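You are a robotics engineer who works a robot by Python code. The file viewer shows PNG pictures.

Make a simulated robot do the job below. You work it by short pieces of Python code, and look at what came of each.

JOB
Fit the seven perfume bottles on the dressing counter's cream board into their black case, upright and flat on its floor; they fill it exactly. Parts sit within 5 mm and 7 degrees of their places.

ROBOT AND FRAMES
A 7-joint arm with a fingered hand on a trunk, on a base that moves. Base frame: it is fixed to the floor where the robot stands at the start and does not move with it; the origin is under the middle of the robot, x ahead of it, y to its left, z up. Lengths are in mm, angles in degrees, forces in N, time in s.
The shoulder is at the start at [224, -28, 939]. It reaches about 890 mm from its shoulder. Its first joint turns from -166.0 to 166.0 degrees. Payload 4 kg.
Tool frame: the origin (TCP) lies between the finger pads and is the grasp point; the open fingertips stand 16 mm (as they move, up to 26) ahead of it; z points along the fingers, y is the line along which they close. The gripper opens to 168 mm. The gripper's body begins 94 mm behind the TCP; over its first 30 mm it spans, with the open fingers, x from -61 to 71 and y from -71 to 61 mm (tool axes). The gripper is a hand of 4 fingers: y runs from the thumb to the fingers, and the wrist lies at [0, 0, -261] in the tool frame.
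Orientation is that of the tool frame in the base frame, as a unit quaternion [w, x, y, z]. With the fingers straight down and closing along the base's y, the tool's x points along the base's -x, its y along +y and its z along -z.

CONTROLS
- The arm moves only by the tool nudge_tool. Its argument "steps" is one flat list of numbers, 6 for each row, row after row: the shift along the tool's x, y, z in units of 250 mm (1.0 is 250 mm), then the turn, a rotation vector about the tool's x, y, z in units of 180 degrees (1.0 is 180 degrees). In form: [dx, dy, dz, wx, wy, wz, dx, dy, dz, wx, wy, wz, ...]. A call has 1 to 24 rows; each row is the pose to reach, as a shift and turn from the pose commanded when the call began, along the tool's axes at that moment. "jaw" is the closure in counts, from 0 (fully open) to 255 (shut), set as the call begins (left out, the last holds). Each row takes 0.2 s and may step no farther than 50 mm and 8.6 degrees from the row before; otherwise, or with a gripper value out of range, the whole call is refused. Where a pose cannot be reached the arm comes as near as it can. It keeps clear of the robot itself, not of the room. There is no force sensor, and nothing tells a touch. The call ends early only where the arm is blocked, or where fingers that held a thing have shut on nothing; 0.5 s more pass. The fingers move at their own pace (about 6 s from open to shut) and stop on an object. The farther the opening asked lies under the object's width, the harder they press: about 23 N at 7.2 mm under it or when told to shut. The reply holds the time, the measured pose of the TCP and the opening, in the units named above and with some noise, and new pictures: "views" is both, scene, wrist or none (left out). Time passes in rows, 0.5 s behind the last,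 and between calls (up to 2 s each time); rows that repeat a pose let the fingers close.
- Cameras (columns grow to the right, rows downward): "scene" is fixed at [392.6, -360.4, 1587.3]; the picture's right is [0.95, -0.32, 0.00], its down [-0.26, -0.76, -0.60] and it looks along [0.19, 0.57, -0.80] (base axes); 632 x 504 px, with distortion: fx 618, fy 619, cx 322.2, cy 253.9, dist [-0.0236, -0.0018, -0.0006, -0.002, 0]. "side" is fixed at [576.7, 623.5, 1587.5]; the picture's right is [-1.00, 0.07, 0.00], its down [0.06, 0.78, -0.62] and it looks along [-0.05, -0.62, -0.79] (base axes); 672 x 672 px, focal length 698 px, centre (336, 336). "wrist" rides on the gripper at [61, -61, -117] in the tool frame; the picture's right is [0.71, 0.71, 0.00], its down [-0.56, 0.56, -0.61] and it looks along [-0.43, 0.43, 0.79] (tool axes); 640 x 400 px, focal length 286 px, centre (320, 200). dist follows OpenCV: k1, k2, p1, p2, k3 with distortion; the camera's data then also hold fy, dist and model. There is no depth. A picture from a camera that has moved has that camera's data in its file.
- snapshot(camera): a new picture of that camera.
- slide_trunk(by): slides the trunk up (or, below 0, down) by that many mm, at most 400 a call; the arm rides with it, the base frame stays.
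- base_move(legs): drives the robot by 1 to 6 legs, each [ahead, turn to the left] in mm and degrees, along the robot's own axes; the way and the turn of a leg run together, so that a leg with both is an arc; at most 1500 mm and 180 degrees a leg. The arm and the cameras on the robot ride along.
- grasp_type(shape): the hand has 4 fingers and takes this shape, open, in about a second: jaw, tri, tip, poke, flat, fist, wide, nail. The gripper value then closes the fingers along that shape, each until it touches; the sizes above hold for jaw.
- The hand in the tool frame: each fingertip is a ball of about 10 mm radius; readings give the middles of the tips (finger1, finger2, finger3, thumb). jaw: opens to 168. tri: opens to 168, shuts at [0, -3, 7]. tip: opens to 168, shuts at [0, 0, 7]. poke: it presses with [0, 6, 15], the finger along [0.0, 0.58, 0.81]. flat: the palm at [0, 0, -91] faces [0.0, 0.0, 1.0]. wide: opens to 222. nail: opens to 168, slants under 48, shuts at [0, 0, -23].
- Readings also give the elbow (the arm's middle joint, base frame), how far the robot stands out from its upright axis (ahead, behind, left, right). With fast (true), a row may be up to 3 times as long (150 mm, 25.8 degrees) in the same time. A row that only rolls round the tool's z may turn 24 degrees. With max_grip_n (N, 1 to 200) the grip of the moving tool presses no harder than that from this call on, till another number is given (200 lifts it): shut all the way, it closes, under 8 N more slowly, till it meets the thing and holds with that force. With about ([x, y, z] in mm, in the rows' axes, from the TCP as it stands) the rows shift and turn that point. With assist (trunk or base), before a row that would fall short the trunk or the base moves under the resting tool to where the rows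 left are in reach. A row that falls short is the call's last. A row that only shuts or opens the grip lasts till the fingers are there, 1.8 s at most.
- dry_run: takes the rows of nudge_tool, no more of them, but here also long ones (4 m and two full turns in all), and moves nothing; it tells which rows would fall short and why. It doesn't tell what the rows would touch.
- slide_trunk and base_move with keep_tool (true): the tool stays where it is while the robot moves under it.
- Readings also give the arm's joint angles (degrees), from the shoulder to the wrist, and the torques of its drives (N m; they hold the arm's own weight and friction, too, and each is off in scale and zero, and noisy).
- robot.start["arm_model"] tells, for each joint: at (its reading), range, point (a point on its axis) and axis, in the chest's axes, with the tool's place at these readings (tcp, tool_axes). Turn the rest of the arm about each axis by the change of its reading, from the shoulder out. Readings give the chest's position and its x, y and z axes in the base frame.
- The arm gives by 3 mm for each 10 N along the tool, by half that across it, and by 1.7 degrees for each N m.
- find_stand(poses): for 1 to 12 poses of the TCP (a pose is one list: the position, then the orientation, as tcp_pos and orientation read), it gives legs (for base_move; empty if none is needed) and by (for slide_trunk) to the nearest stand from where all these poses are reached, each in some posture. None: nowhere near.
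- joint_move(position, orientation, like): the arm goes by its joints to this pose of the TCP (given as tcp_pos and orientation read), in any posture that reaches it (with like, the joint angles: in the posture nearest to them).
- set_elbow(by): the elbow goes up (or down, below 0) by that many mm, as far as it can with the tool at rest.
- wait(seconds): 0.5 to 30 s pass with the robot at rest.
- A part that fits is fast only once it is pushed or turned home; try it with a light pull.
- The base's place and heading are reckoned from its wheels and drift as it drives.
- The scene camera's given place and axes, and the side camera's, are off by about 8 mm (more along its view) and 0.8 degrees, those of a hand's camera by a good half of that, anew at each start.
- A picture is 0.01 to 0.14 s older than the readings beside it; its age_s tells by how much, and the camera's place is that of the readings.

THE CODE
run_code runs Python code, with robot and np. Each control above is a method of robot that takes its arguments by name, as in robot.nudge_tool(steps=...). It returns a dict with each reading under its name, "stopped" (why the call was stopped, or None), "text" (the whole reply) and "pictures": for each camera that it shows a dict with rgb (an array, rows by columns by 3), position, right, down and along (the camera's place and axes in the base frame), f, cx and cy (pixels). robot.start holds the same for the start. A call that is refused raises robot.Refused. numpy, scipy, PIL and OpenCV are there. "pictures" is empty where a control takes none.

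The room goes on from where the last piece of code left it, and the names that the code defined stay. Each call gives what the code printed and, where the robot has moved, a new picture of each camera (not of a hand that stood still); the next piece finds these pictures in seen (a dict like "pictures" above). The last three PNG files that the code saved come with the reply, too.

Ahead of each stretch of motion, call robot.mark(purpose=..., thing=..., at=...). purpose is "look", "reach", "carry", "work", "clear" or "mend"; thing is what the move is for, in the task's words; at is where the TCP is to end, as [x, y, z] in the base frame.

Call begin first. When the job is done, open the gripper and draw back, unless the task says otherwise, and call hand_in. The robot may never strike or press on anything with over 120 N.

Request:
begin()

```text
The code runs in /workdir/runs/start0.
time_s: 0.0
tcp_pos: [299.4, 222.0, 1103.1]
orientation: [-0.002, 0.0, 1.0, 0.001]
gripper_width: 167.9
shape: jaw
fingertips: [[92.7, -0.3, 7.6], [-0.4, 93.0, 7.0], [-93.1, 1.1, 7.1], [-0.3, -92.5, 6.3]]
joint angles: [9.0, -84.4, -12.7, 93.3, -3.6, 99.1, -11.0]
joint torques: [-0.1, 0.5, -5.25, -6.57, -0.01, -0.02, -0.07]
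elbow: [216.8, -46.9, 1283.1]
trunk travel left (down, up): [-503.0, 87.0]
robot x, y, heading: [0.2, -0.1, -0.1]
stands out: [405.0, 255.0, 327.0, 267.0]
chest position: [13.7, -0.2, 1021.8]
chest axes: [[0.9999, 0.0, -0.0128], [0.0, 1.0, -0.0001], [0.0128, 0.0001, 0.9999]]
at 0 s; pictures: scene, wrist, side
```

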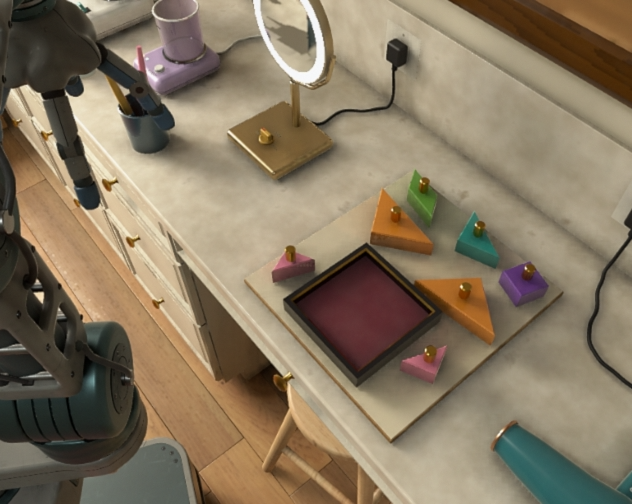

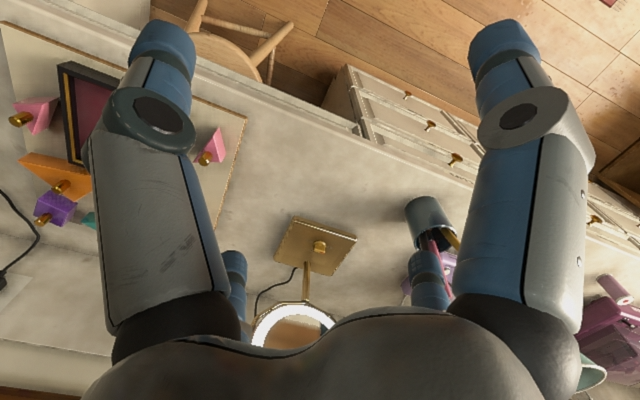

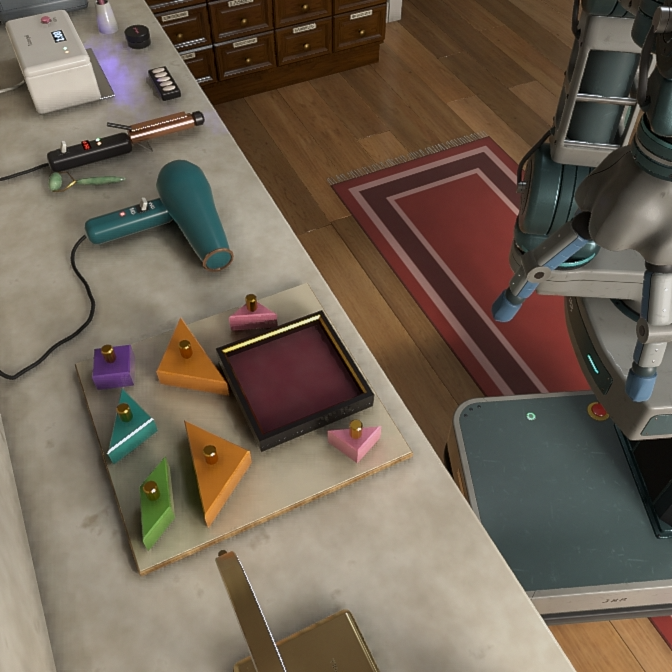

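```python
import numpy as np, cv2, json
from PIL import Image
S=robot.start
print(S.keys())
print(S['text'])
for k,p in S['pictures'].items():
    print(k,{a:(b if a!='rgb' else b.shape) for a,b in p.items()})
print(S['arm_model'])
def crop(p,box,s,name):
    im=Image.fromarray(p['rgb'] if isinstance(p,dict) else p).crop(box)
    im=im.resize((im.width*s,im.height*s),Image.BICUBIC); im.save(name)
crop(S['pictures']['scene'],(235,155,575,450),4,'a.png')
crop(S['pictures']['side'],(65,270,425,590),4,'b.png')
```

```text
dict_keys(['stopped', 'text', 'time_s', 'tcp_pos', 'orientation', 'gripper_width', 'shape', 'fingertips', 'joint angles', 'joint torques', 'elbow', 'trunk travel left (down, up)', 'robot x, y, heading', 'stands out', 'chest position', 'chest axes', 'pictures', 'arm_model'])
time_s: 0.0
tcp_pos: [299.4, 222.0, 1103.1]
orientation: [-0.002, 0.0, 1.0, 0.001]
gripper_width: 167.9
shape: jaw
fingertips: [[92.7, -0.3, 7.6], [-0.4, 93.0, 7.0], [-93.1, 1.1, 7.1], [-0.3, -92.5, 6.3]]
joint angles: [9.0, -84.4, -12.7, 93.3, -3.6, 99.1, -11.0]
joint torques: [-0.1, 0.5, -5.25, -6.57, -0.01, -0.02, -0.07]
elbow: [216.8, -46.9, 1283.1]
trunk travel left (down, up): [-503.0, 87.0]
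robot x, y, heading: [0.2, -0.1, -0.1]
stands out: [405.0, 255.0, 327.0, 267.0]
chest position: [13.7, -0.2, 1021.8]
chest axes: [[0.9999, 0.0, -0.0128], [0.0, 1.0, -0.0001], [0.0128, 0.0001, 0.9999]]
scene {'position': array([ 392.6, -360.4, 1587.3]), 'right': array([ 0.9461, -0.3237,  0.    ]), 'down': array([-0.2589, -0.7565, -0.6006]), 'along': array([ 0.1944,  0.5683, -0.7995]), 'f': 618.0, 'cx': 322.2, 'cy': 253.9, 'fy': 619.0, 'dist': array([-0.0236, -0.0018, -0.0006, -0.002 ,  0.    ]), 'model': 'radial', 'age_s': 0.038, 'rgb': (504, 632, 3)}
wrist {'position': array([ 241. ,  160.3, 1220.2]), 'right': array([-0.7072,  0.707 ,  0.0021]), 'down': array([0.5585, 0.5567, 0.6149]), 'along': array([ 0.4336,  0.436 , -0.7886]), 'f': 286.2, 'cx': 320.0, 'cy': 200.0, 'age_s': 0.029, 'rgb': (400, 640, 3)}
side {'position': array([ 576.7,  623.5, 1587.5]), 'right': array([-0.9973,  0.0733,  0.    ]), 'down': array([ 0.0576,  0.7834, -0.6188]), 'along': array([-0.0454, -0.6172, -0.7855]), 'f': 698.3, 'cx': 336.0, 'cy': 336.0, 'age_s': 0.042, 'rgb': (672, 672, 3)}
{'at': [8.96, -84.36, -12.7, 93.32, -3.64, 99.12, -11.01], 'range': [[-164.0, 164.0], [-135.0, 135.0], [-84.0, 118.0], [2.0, 147.0], [-84.0, 84.0], [-115.0, 115.0], [-172.0, 172.0]], 'point': [[49.0, -0.1, -161.5], [211.9, -26.0, -79.4], [210.9, -26.0, 0.4], [201.8, -47.9, 264.0], [252.1, 148.4, 334.7], [265.9, 220.9, 347.0], [267.6, 221.1, 277.1]], 'axis': [[0.0128, 0.0001, -0.9999], [0.0128, 0.0001, -0.9999], [-0.9676, 0.2521, -0.0124], [-0.9676, 0.2521, -0.0124], [0.0538, 0.158, -0.986], [-0.9813, 0.191, -0.0229], [0.0238, 0.0024, -0.9997]], 'slides': [False, False, False, False, False, False, False], 'tcp': [272.1, 221.6, 86.3], 'tool_axes': [[-0.9997, 0.0, -0.0238], [0.0, 1.0, 0.0024], [0.0238, 0.0024, -0.9997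]]}
at 0 s; pictures: a.png, b.png
```

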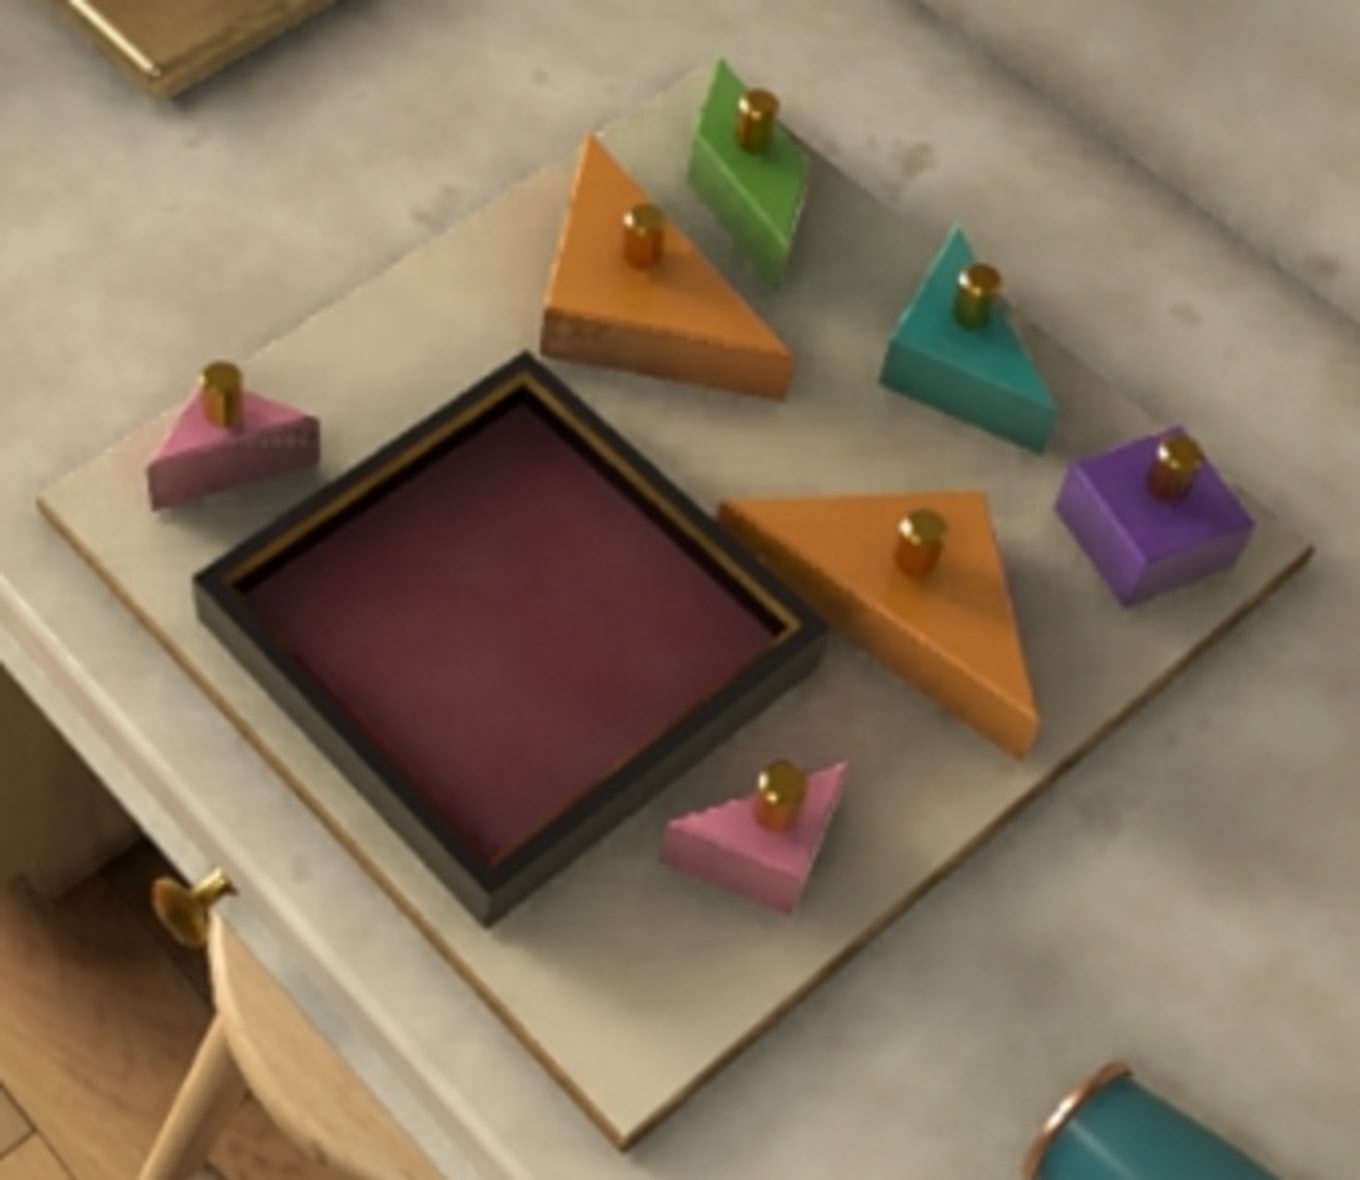

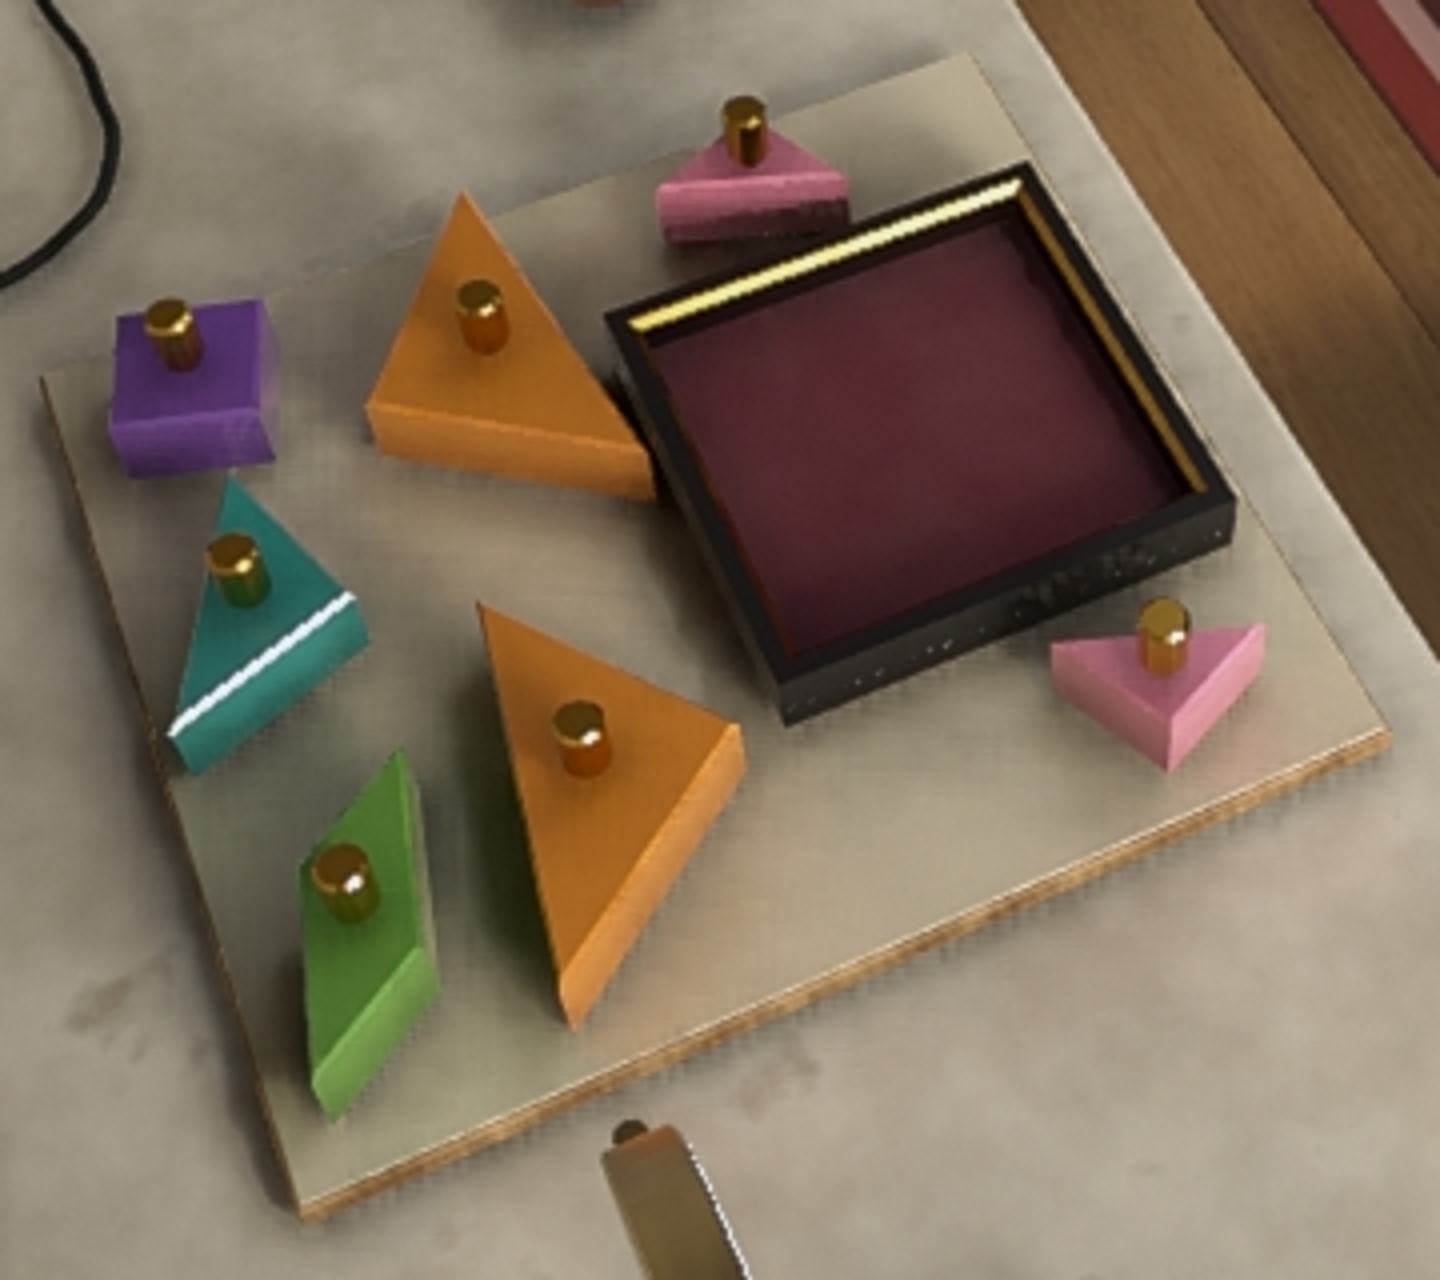

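```python
from scipy.spatial.transform import Rotation as Rot
from scipy.optimize import least_squares
def snapavg(cam,n=8):
    ps=[robot.snapshot(camera=cam)['pictures'][cam] for i in range(n)]
    p=dict(ps[-1]); 
    p['f32']=np.mean([q['rgb'].astype(np.float32) for q in ps],0)
    p['rgb']=np.clip(p['f32']+.5,0,255).astype(np.uint8)
    for k in ['position','right','down','along']:
        p[k]=np.mean([q[k] for q in ps],0)
    return p
r=robot.snapshot(camera='scene'); print(r['text'])
P0={c:snapavg(c,10) for c in ['scene','side','wrist']}
class Cam:
    def __init__(s,p,d=None):
        s.p=p
        s.C=np.array(p['position'],float)
        R=np.array([p['right'],p['down'],p['along']],float)
        u,_,vt=np.linalg.svd(R); s.R=u@vt
        s.K=np.array([[p['f'],0,p['cx']],[0,p.get('fy',p['f']),p['cy']],[0,0,1]],float)
        s.dist=np.array(p.get('dist',np.zeros(5)),float)
        if d is not None:
            # d: shift in cam axes (mm), rot vec in cam axes (deg)
            s.C=s.C+s.R.T@np.array(d[:3]); s.R=Rot.from_rotvec(np.radians(d[3:6])).as_matrix().T@s.R
    def proj(s,X):
        X=np.asarray(X,float); Y=(X-s.C)@s.R.T
        x=Y[...,0]/Y[...,2]; y=Y[...,1]/Y[...,2]
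        k1,k2,p1,p2,k3=s.dist; r2=x*x+y*y
        g=1+k1*r2+k2*r2**2+k3*r2**3
        xd=x*g+2*p1*x*y+p2*(r2+2*x*x); yd=y*g+p1*(r2+2*y*y)+2*p2*x*y
        return np.stack([s.K[0,0]*xd+s.K[0,2],s.K[1,1]*yd+s.K[1,2]],-1)
    def ray(s,uv):
        n=cv2.undistortPoints(np.array(uv,float).reshape(1,1,2),s.K,s.dist).ravel()
        d=s.R.T@np.array([n[0],n[1],1]); return d/np.linalg.norm(d)
    def atz(s,uv,z):
        d=s.ray(uv); return s.C+d*(z-s.C[2])/d[2]
def tri(cams,uvs):
    A=np.zeros((3,3));b=np.zeros(3)
    for c,uv in zip(cams,uvs):
        d=c.ray(uv); M=np.eye(3)-np.outer(d,d); A+=M; b+=M@c.C
    X=np.linalg.solve(A,b)
    return X,[np.round(c.proj(X)-uv,1) for c,uv in zip(cams,uvs)]
cs,cd=Cam(P0['scene']),Cam(P0['side'])
A=lambda x,y:np.array([235+x/4-.5,155+y/4-.5]); B=lambda x,y:np.array([65+x/4-.5,270+y/4-.5])
M={'bd1':(A(38,497),B(1388,728)),'bd2':(A(624,1138),B(970,53)),'bd3':(A(1311,545),B(42,378)),
'case1':(A(194,578),B(1236,497)),'case2':(A(487,893),B(1029,161)),'case3':(A(828,628),B(605,314)),'case4':(A(527,350),B(780,684)),
'capG':(A(759,102),B(342,866)),'capT':(A(979,278),B(233,553)),'capS':(A(1180,451),B(169,317)),'capL1':(A(644,218),B(579,722)),'capL2':(A(923,525),B(479,298)),'capP1':(A(220,376),B(1165,620)),'capP2':(A(783,777),B(744,112)),
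'L1a':(A(591,134),B(563,985)),'L1r':(A(544,308),B(738,725)),'L1b':(A(793,353),B(478,601)),
'L2a':(A(720,500),B(648,445)),'L2r':(A(985,492),B(367,402)),'L2b':(A(1038,722),B(464,190)),
'Ta':(A(958,226),B(170,735)),'Tr':(A(887,343),B(354,594)),'Tb':(A(1055,408),B(231,472)),
}
for k,(a,b) in M.items():
    X,e=tri([cs,cd],[a,b]); print(k,X.round(1),e)
crop(P0['scene'],(235,155,575,450),4,'a.png')
crop(P0['side'],(65,270,425,590),4,'b.png')
crop(P0['wrist'],(0,0,640,400),2,'c.png')
```

```text
taken
bd1 [451.6 195.8 796.8] [array([-1.8,  0.2]), array([-2.2, -0.2])]
bd2 [ 570.3 -111.6  790.3] [array([-2. ,  0.4]), array([-1.7, -0.3])]
bd3 [907.8  17.1 790.8] [array([-4.2,  1.6]), array([-4.6, -1.8])]
case1 [494.  122.8 824.7] [array([-2.2,  0.3]), array([-2.4, -0.3])]
case2 [552.  -28.2 821.9] [array([-2. ,  0.4]), array([-1.8, -0.3])]
case3 [703.7  29.  822. ] [array([-3.1,  0.9]), array([-3.3, -0.9])]
case4 [645.  181.  825.5] [array([-3.4,  0.8]), array([-4.3, -0.9])]
capG [769.1 247.6 855.4] [array([-4.1,  1.4]), array([-6. , -1.6])]
capT [812.6 137.  852.8] [array([-4. ,  1.4]), array([-5. , -1.6])]
capS [845.2  40.4 850.8] [array([-4.3,  1.6]), array([-4.8, -1.8])]
capL1 [702.1 206.2 854.7] [array([-3.5,  1. ]), array([-4.7, -1.1])]
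capL2 [741.7  41.7 851.8] [array([-3.6,  1.1]), array([-3.9, -1.2])]
capP1 [524.1 185.7 855.4] [array([-2.4,  0.3]), array([-3. , -0.4])]
capP2 [652.8 -33.9 851.4] [array([-3. ,  0.8]), array([-2.9, -0.8])]
L1a [709.2 276.5 828.4] [array([-4.1,  1.1]), array([-6. , -1.3])]
L1r [657.8 196.2 828.6] [array([-3.5,  0.8]), array([-4.5, -0.9])]
L1b [741.  144.3 827.3] [array([-4. ,  1.2]), array([-4.9, -1.3])]
L2a [687.   89.5 828.3] [array([-3.1,  0.8]), array([-3.6, -0.9])]
L2r [782.7  62.  825.1] [array([-3.8,  1.2]), array([-4.3, -1.4])]
L2b [756.3 -30.8 822.5] [array([-3.7,  1.1]), array([-3.6, -1.2])]
Ta [833.5 183.5 824.5] [array([-3.9,  1.4]), array([-5.3, -1.6])]
Tr [779.9 137.9 825.5] [array([-3.3,  1.1]), array([-4.1, -1.2])]
Tb [825.3  87.5 826.2] [array([-4.1,  1.4]), array([-4.9, -1.6])]
at 0 s; pictures: a.png, b.png, c.png
```

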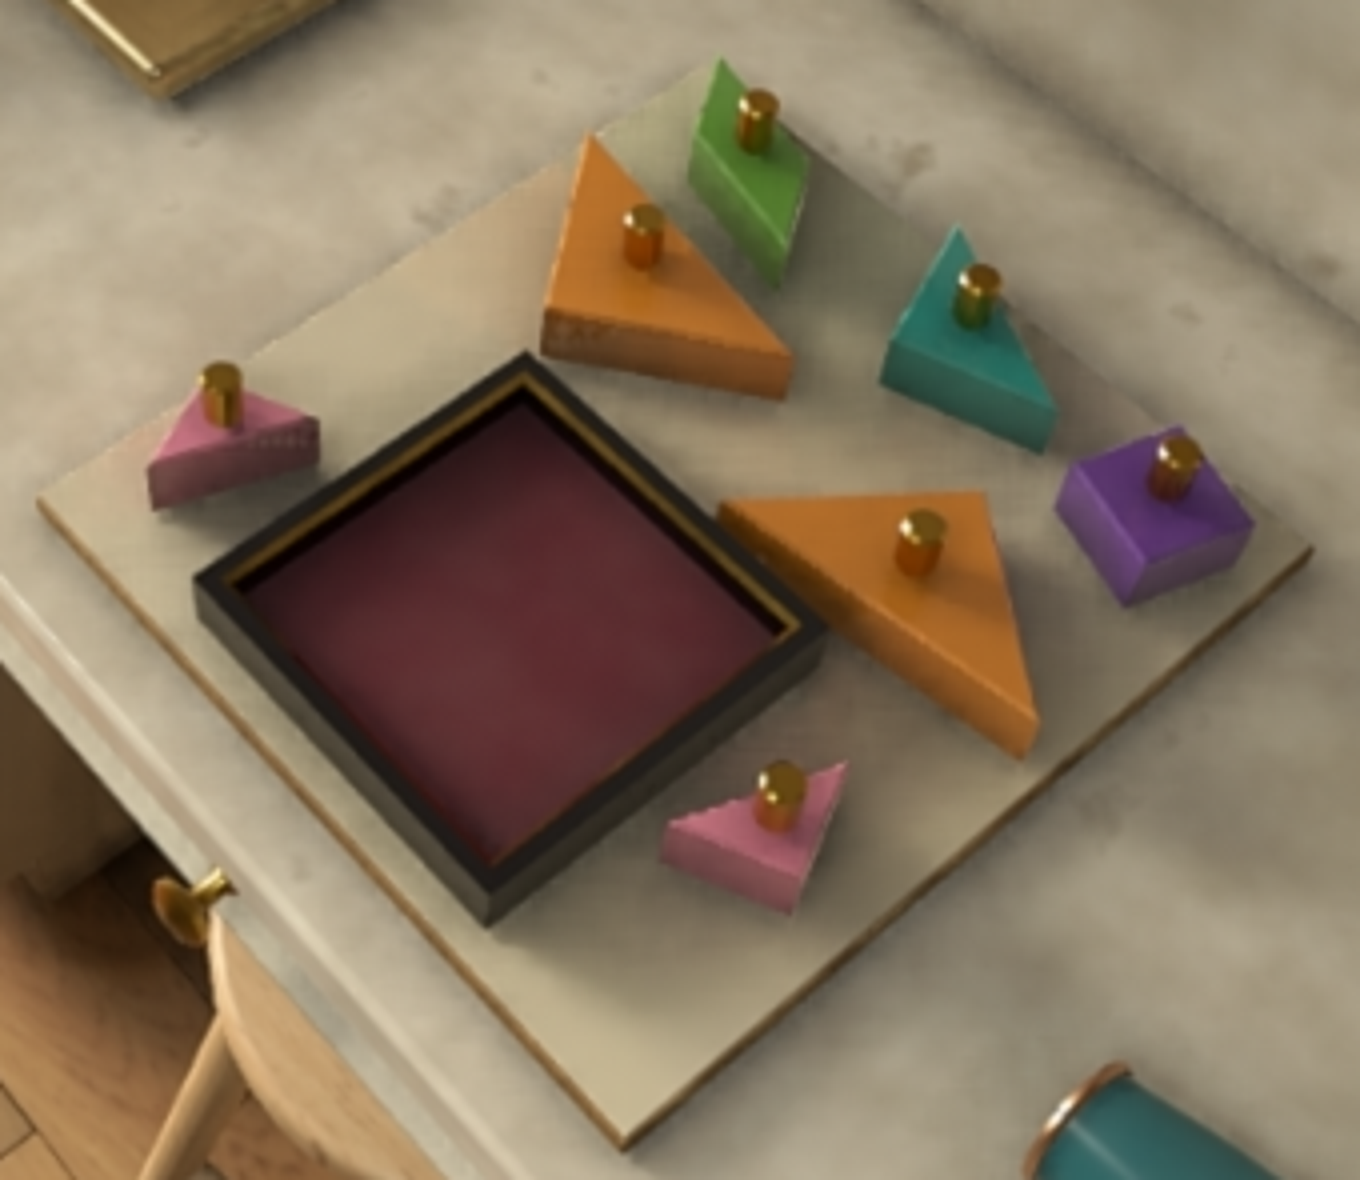

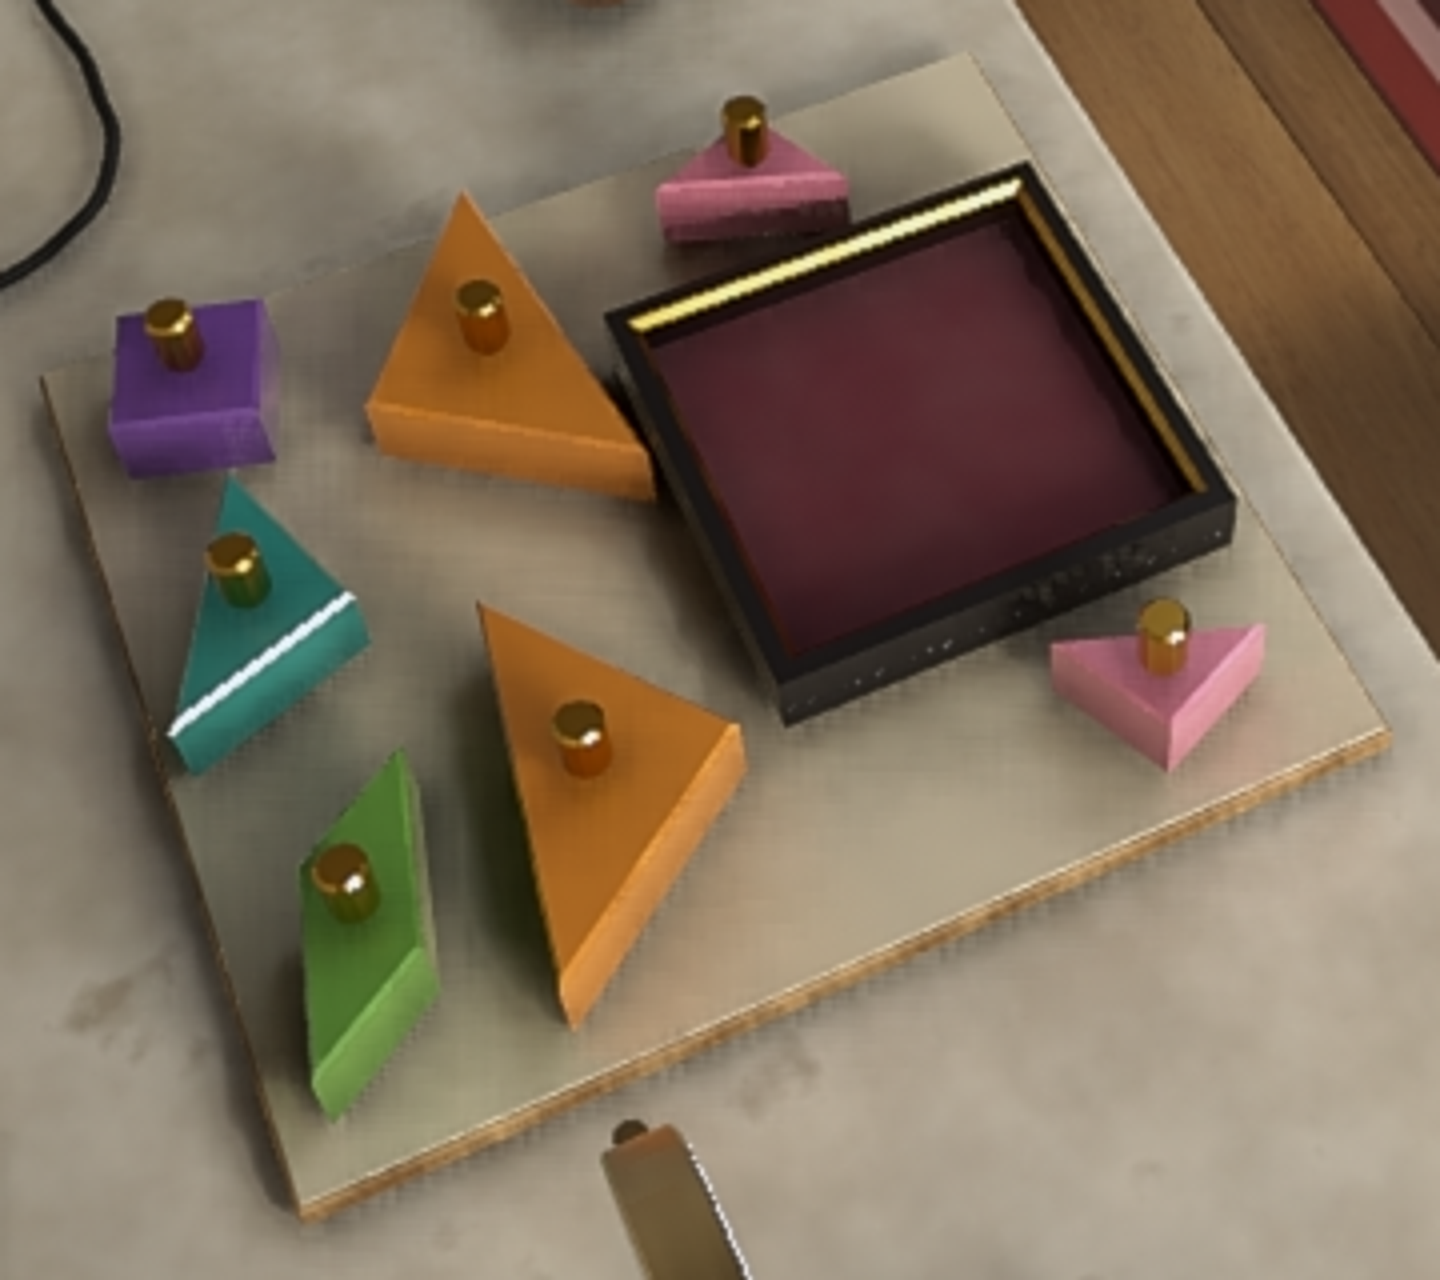

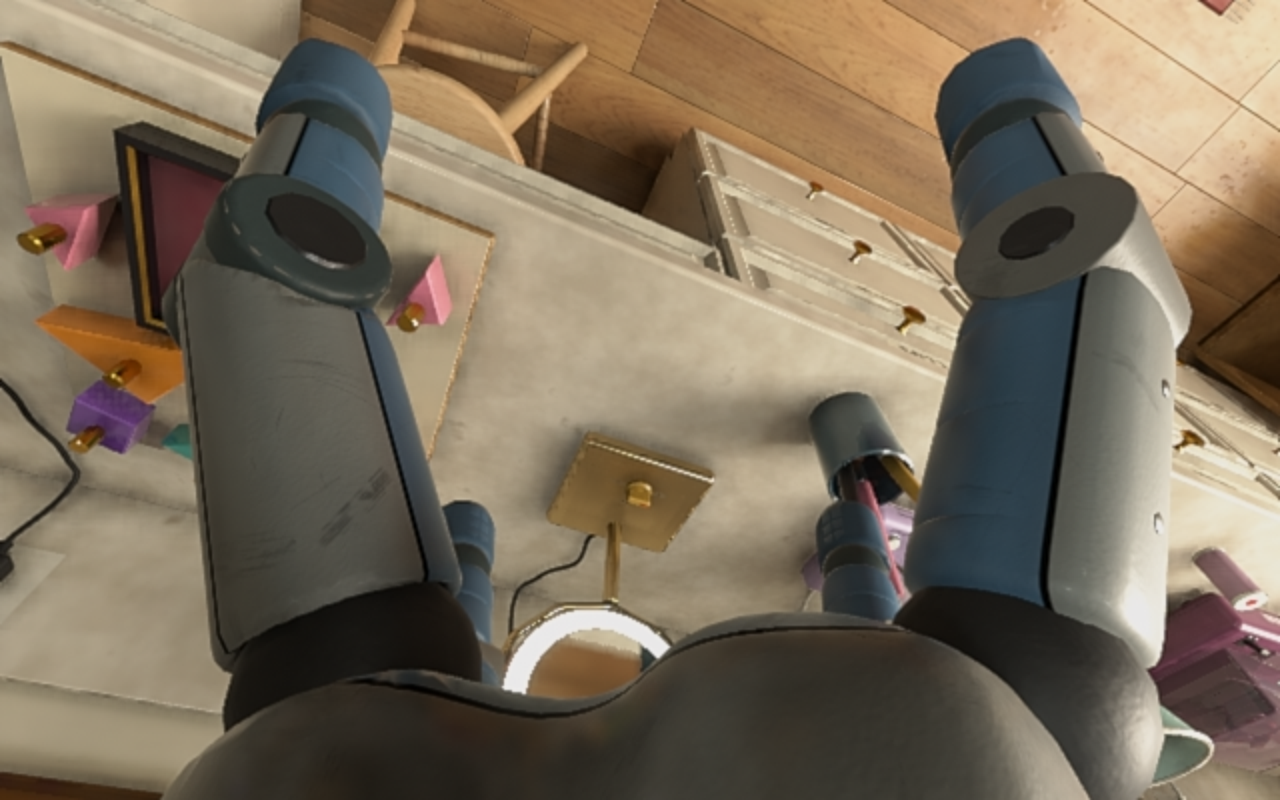

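```python
W=lambda x,y:np.array([x/2-.5,y/2-.5])
M.update({'Sa':(A(1075,462),B(258,412)),'Sb':(A(1182,427),B(110,424)),'Sc':(A(1253,522),B(117,317)),'Sd':(A(1143,562),B(262,300)),
'Ga':(A(722,58),B(312,1078)),'Gb':(A(694,140),B(418,948)),'Gc':(A(781,243),B(400,747)),'Gd':(A(809,158),B(300,870)),
'P1a':(A(148,464),B(1265,624)),'P1b':(A(319,419),B(1052,647)),
'P2a':(A(668,824),B(848,176)),'P2b':(A(847,762),B(658,187))})
MW={'bd1':W(494,236),'case2':W(115,130),'capP2':W(30,241),'capP1':W(406,323),'capS':W(79,446),'capL2':W(112,380),'L2b':W(37,322),'P2b':W(68,269),'case3':W(136,326)}
def lev(k):
    return 0 if k.startswith('bd') else 1 if k.startswith('case') else 2 if k.startswith('cap') else 3
keys=list(M)
x0=np.concatenate([np.zeros(18),[793,823,853,826]]+[tri([cs,cd],M[k])[0][:2] for k in keys])
sig=np.array([5,5,8,.5,.5,.5]*2+[3,3,4,.3,.3,.3])
def res(x):
    c1,c2,c3=Cam(P0['scene'],x[:6]),Cam(P0['side'],x[6:12]),Cam(P0['wrist'],x[12:18])
    r=[x[:18]/sig]
    for i,k in enumerate(keys):
        X=np.array([*x[22+2*i:24+2*i],x[18+lev(k)]])
        r+= [(c1.proj(X)-M[k][0])/.5,(c2.proj(X)-M[k][1])/.5]
        if k in MW: r.append((c3.proj(X)-MW[k])/.8)
    return np.concatenate(r)
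o=least_squares(res,x0,loss='soft_l1'); x=o.x
print(x[:18].reshape(3,6).round(2),x[18:22].round(1),np.sqrt(np.mean(o.fun**2)))
PT={k:x[22+2*i:24+2*i] for i,k in enumerate(keys)}
for k in keys: print(k,PT[k].round(1))
d=lambda a,b:round(np.linalg.norm(PT[a]-PT[b]),1)
print([d('case%d'%(i+1),'case%d'%((i+1)%4+1)) for i in range(4)])
for n in ['L1','L2','T']: print(n,d(n+'a',n+'r'),d(n+'r',n+'b'),d(n+'a',n+'b'), (PT['cap'+n]-(PT[n+'a']+PT[n+'b']+PT[n+'r'])/3).round(1))
for n in 'SG': print(n,[d(n+a,n+b) for a,b in ['ab','bc','cd','da']],(PT['cap'+n]-sum(PT[n+a] for a in 'abcd')/4).round(1))
print(d('P1a','P1b'),d('P2a','P2b'))
camd0=x[:18].copy()
crop(P0['side'],(205,300,385,460),8,'a.png')
crop(P0['scene'],(275,235,450,395),8,'b.png')
crop(P0['side'],(470,180,672,420),5,'c.png')
```

```text
[[-0.5   2.23 15.88 -0.22 -0.49 -0.4 ]
 [-1.42  2.49 -2.78 -0.08  0.12  0.14]
 [-0.35  0.17 -4.64  0.13 -0.4  -0.07]] [787.3 817.5 847.1 820.2] 0.6896176002794754
bd1 [447.2 196.6]
bd2 [ 566.8 -108.5]
bd3 [901.9  21.9]
case1 [490.1 123.6]
case2 [548.5 -26. ]
case3 [699.5  31.7]
case4 [640.8 182.6]
capG [764.7 250. ]
capT [807.7 140. ]
capS [839.6  44.4]
capL1 [697.9 208.1]
capL2 [737.   44.4]
capP1 [520.  186.1]
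capP2 [648.6 -31.5]
L1a [704.4 278.8]
L1r [653.6 197.8]
L1b [736.5 146.7]
L2a [683.1  91.7]
L2r [777.9  65.2]
L2b [751.3 -26.5]
Ta [828.2 187.3]
Tr [775.2 140.8]
Tb [820.5  90.8]
Sa [814.9  66.5]
Sb [862.7  68.1]
Sc [866.4  22.3]
Sd [818.   18.9]
Ga [774.3 301.7]
Gb [746.5 264.2]
Gc [756.7 198.2]
Gd [784.2 236.6]
P1a [486.8 174.6]
P1b [554.5 176.6]
P2a [614.1 -22.7]
P2b [681.6 -20.9]
[np.float64(160.6), np.float64(161.6), np.float64(161.9), np.float64(161.8)]
L1 95.7 97.4 136.0 [-0.2  0.3]
L2 98.5 95.5 136.5 [-0.4  0.9]
T 70.4 67.4 96.8 [-0.2  0.4]
S [np.float64(47.8), np.float64(46.0), np.float64(48.5), np.float64(47.7)] [-0.9  0.4]
G [np.float64(46.6), np.float64(66.8), np.float64(47.3), np.float64(65.8)] [-0.7 -0.2]
67.7 67.5
at 0 s; pictures: a.png, b.png, c.png
```

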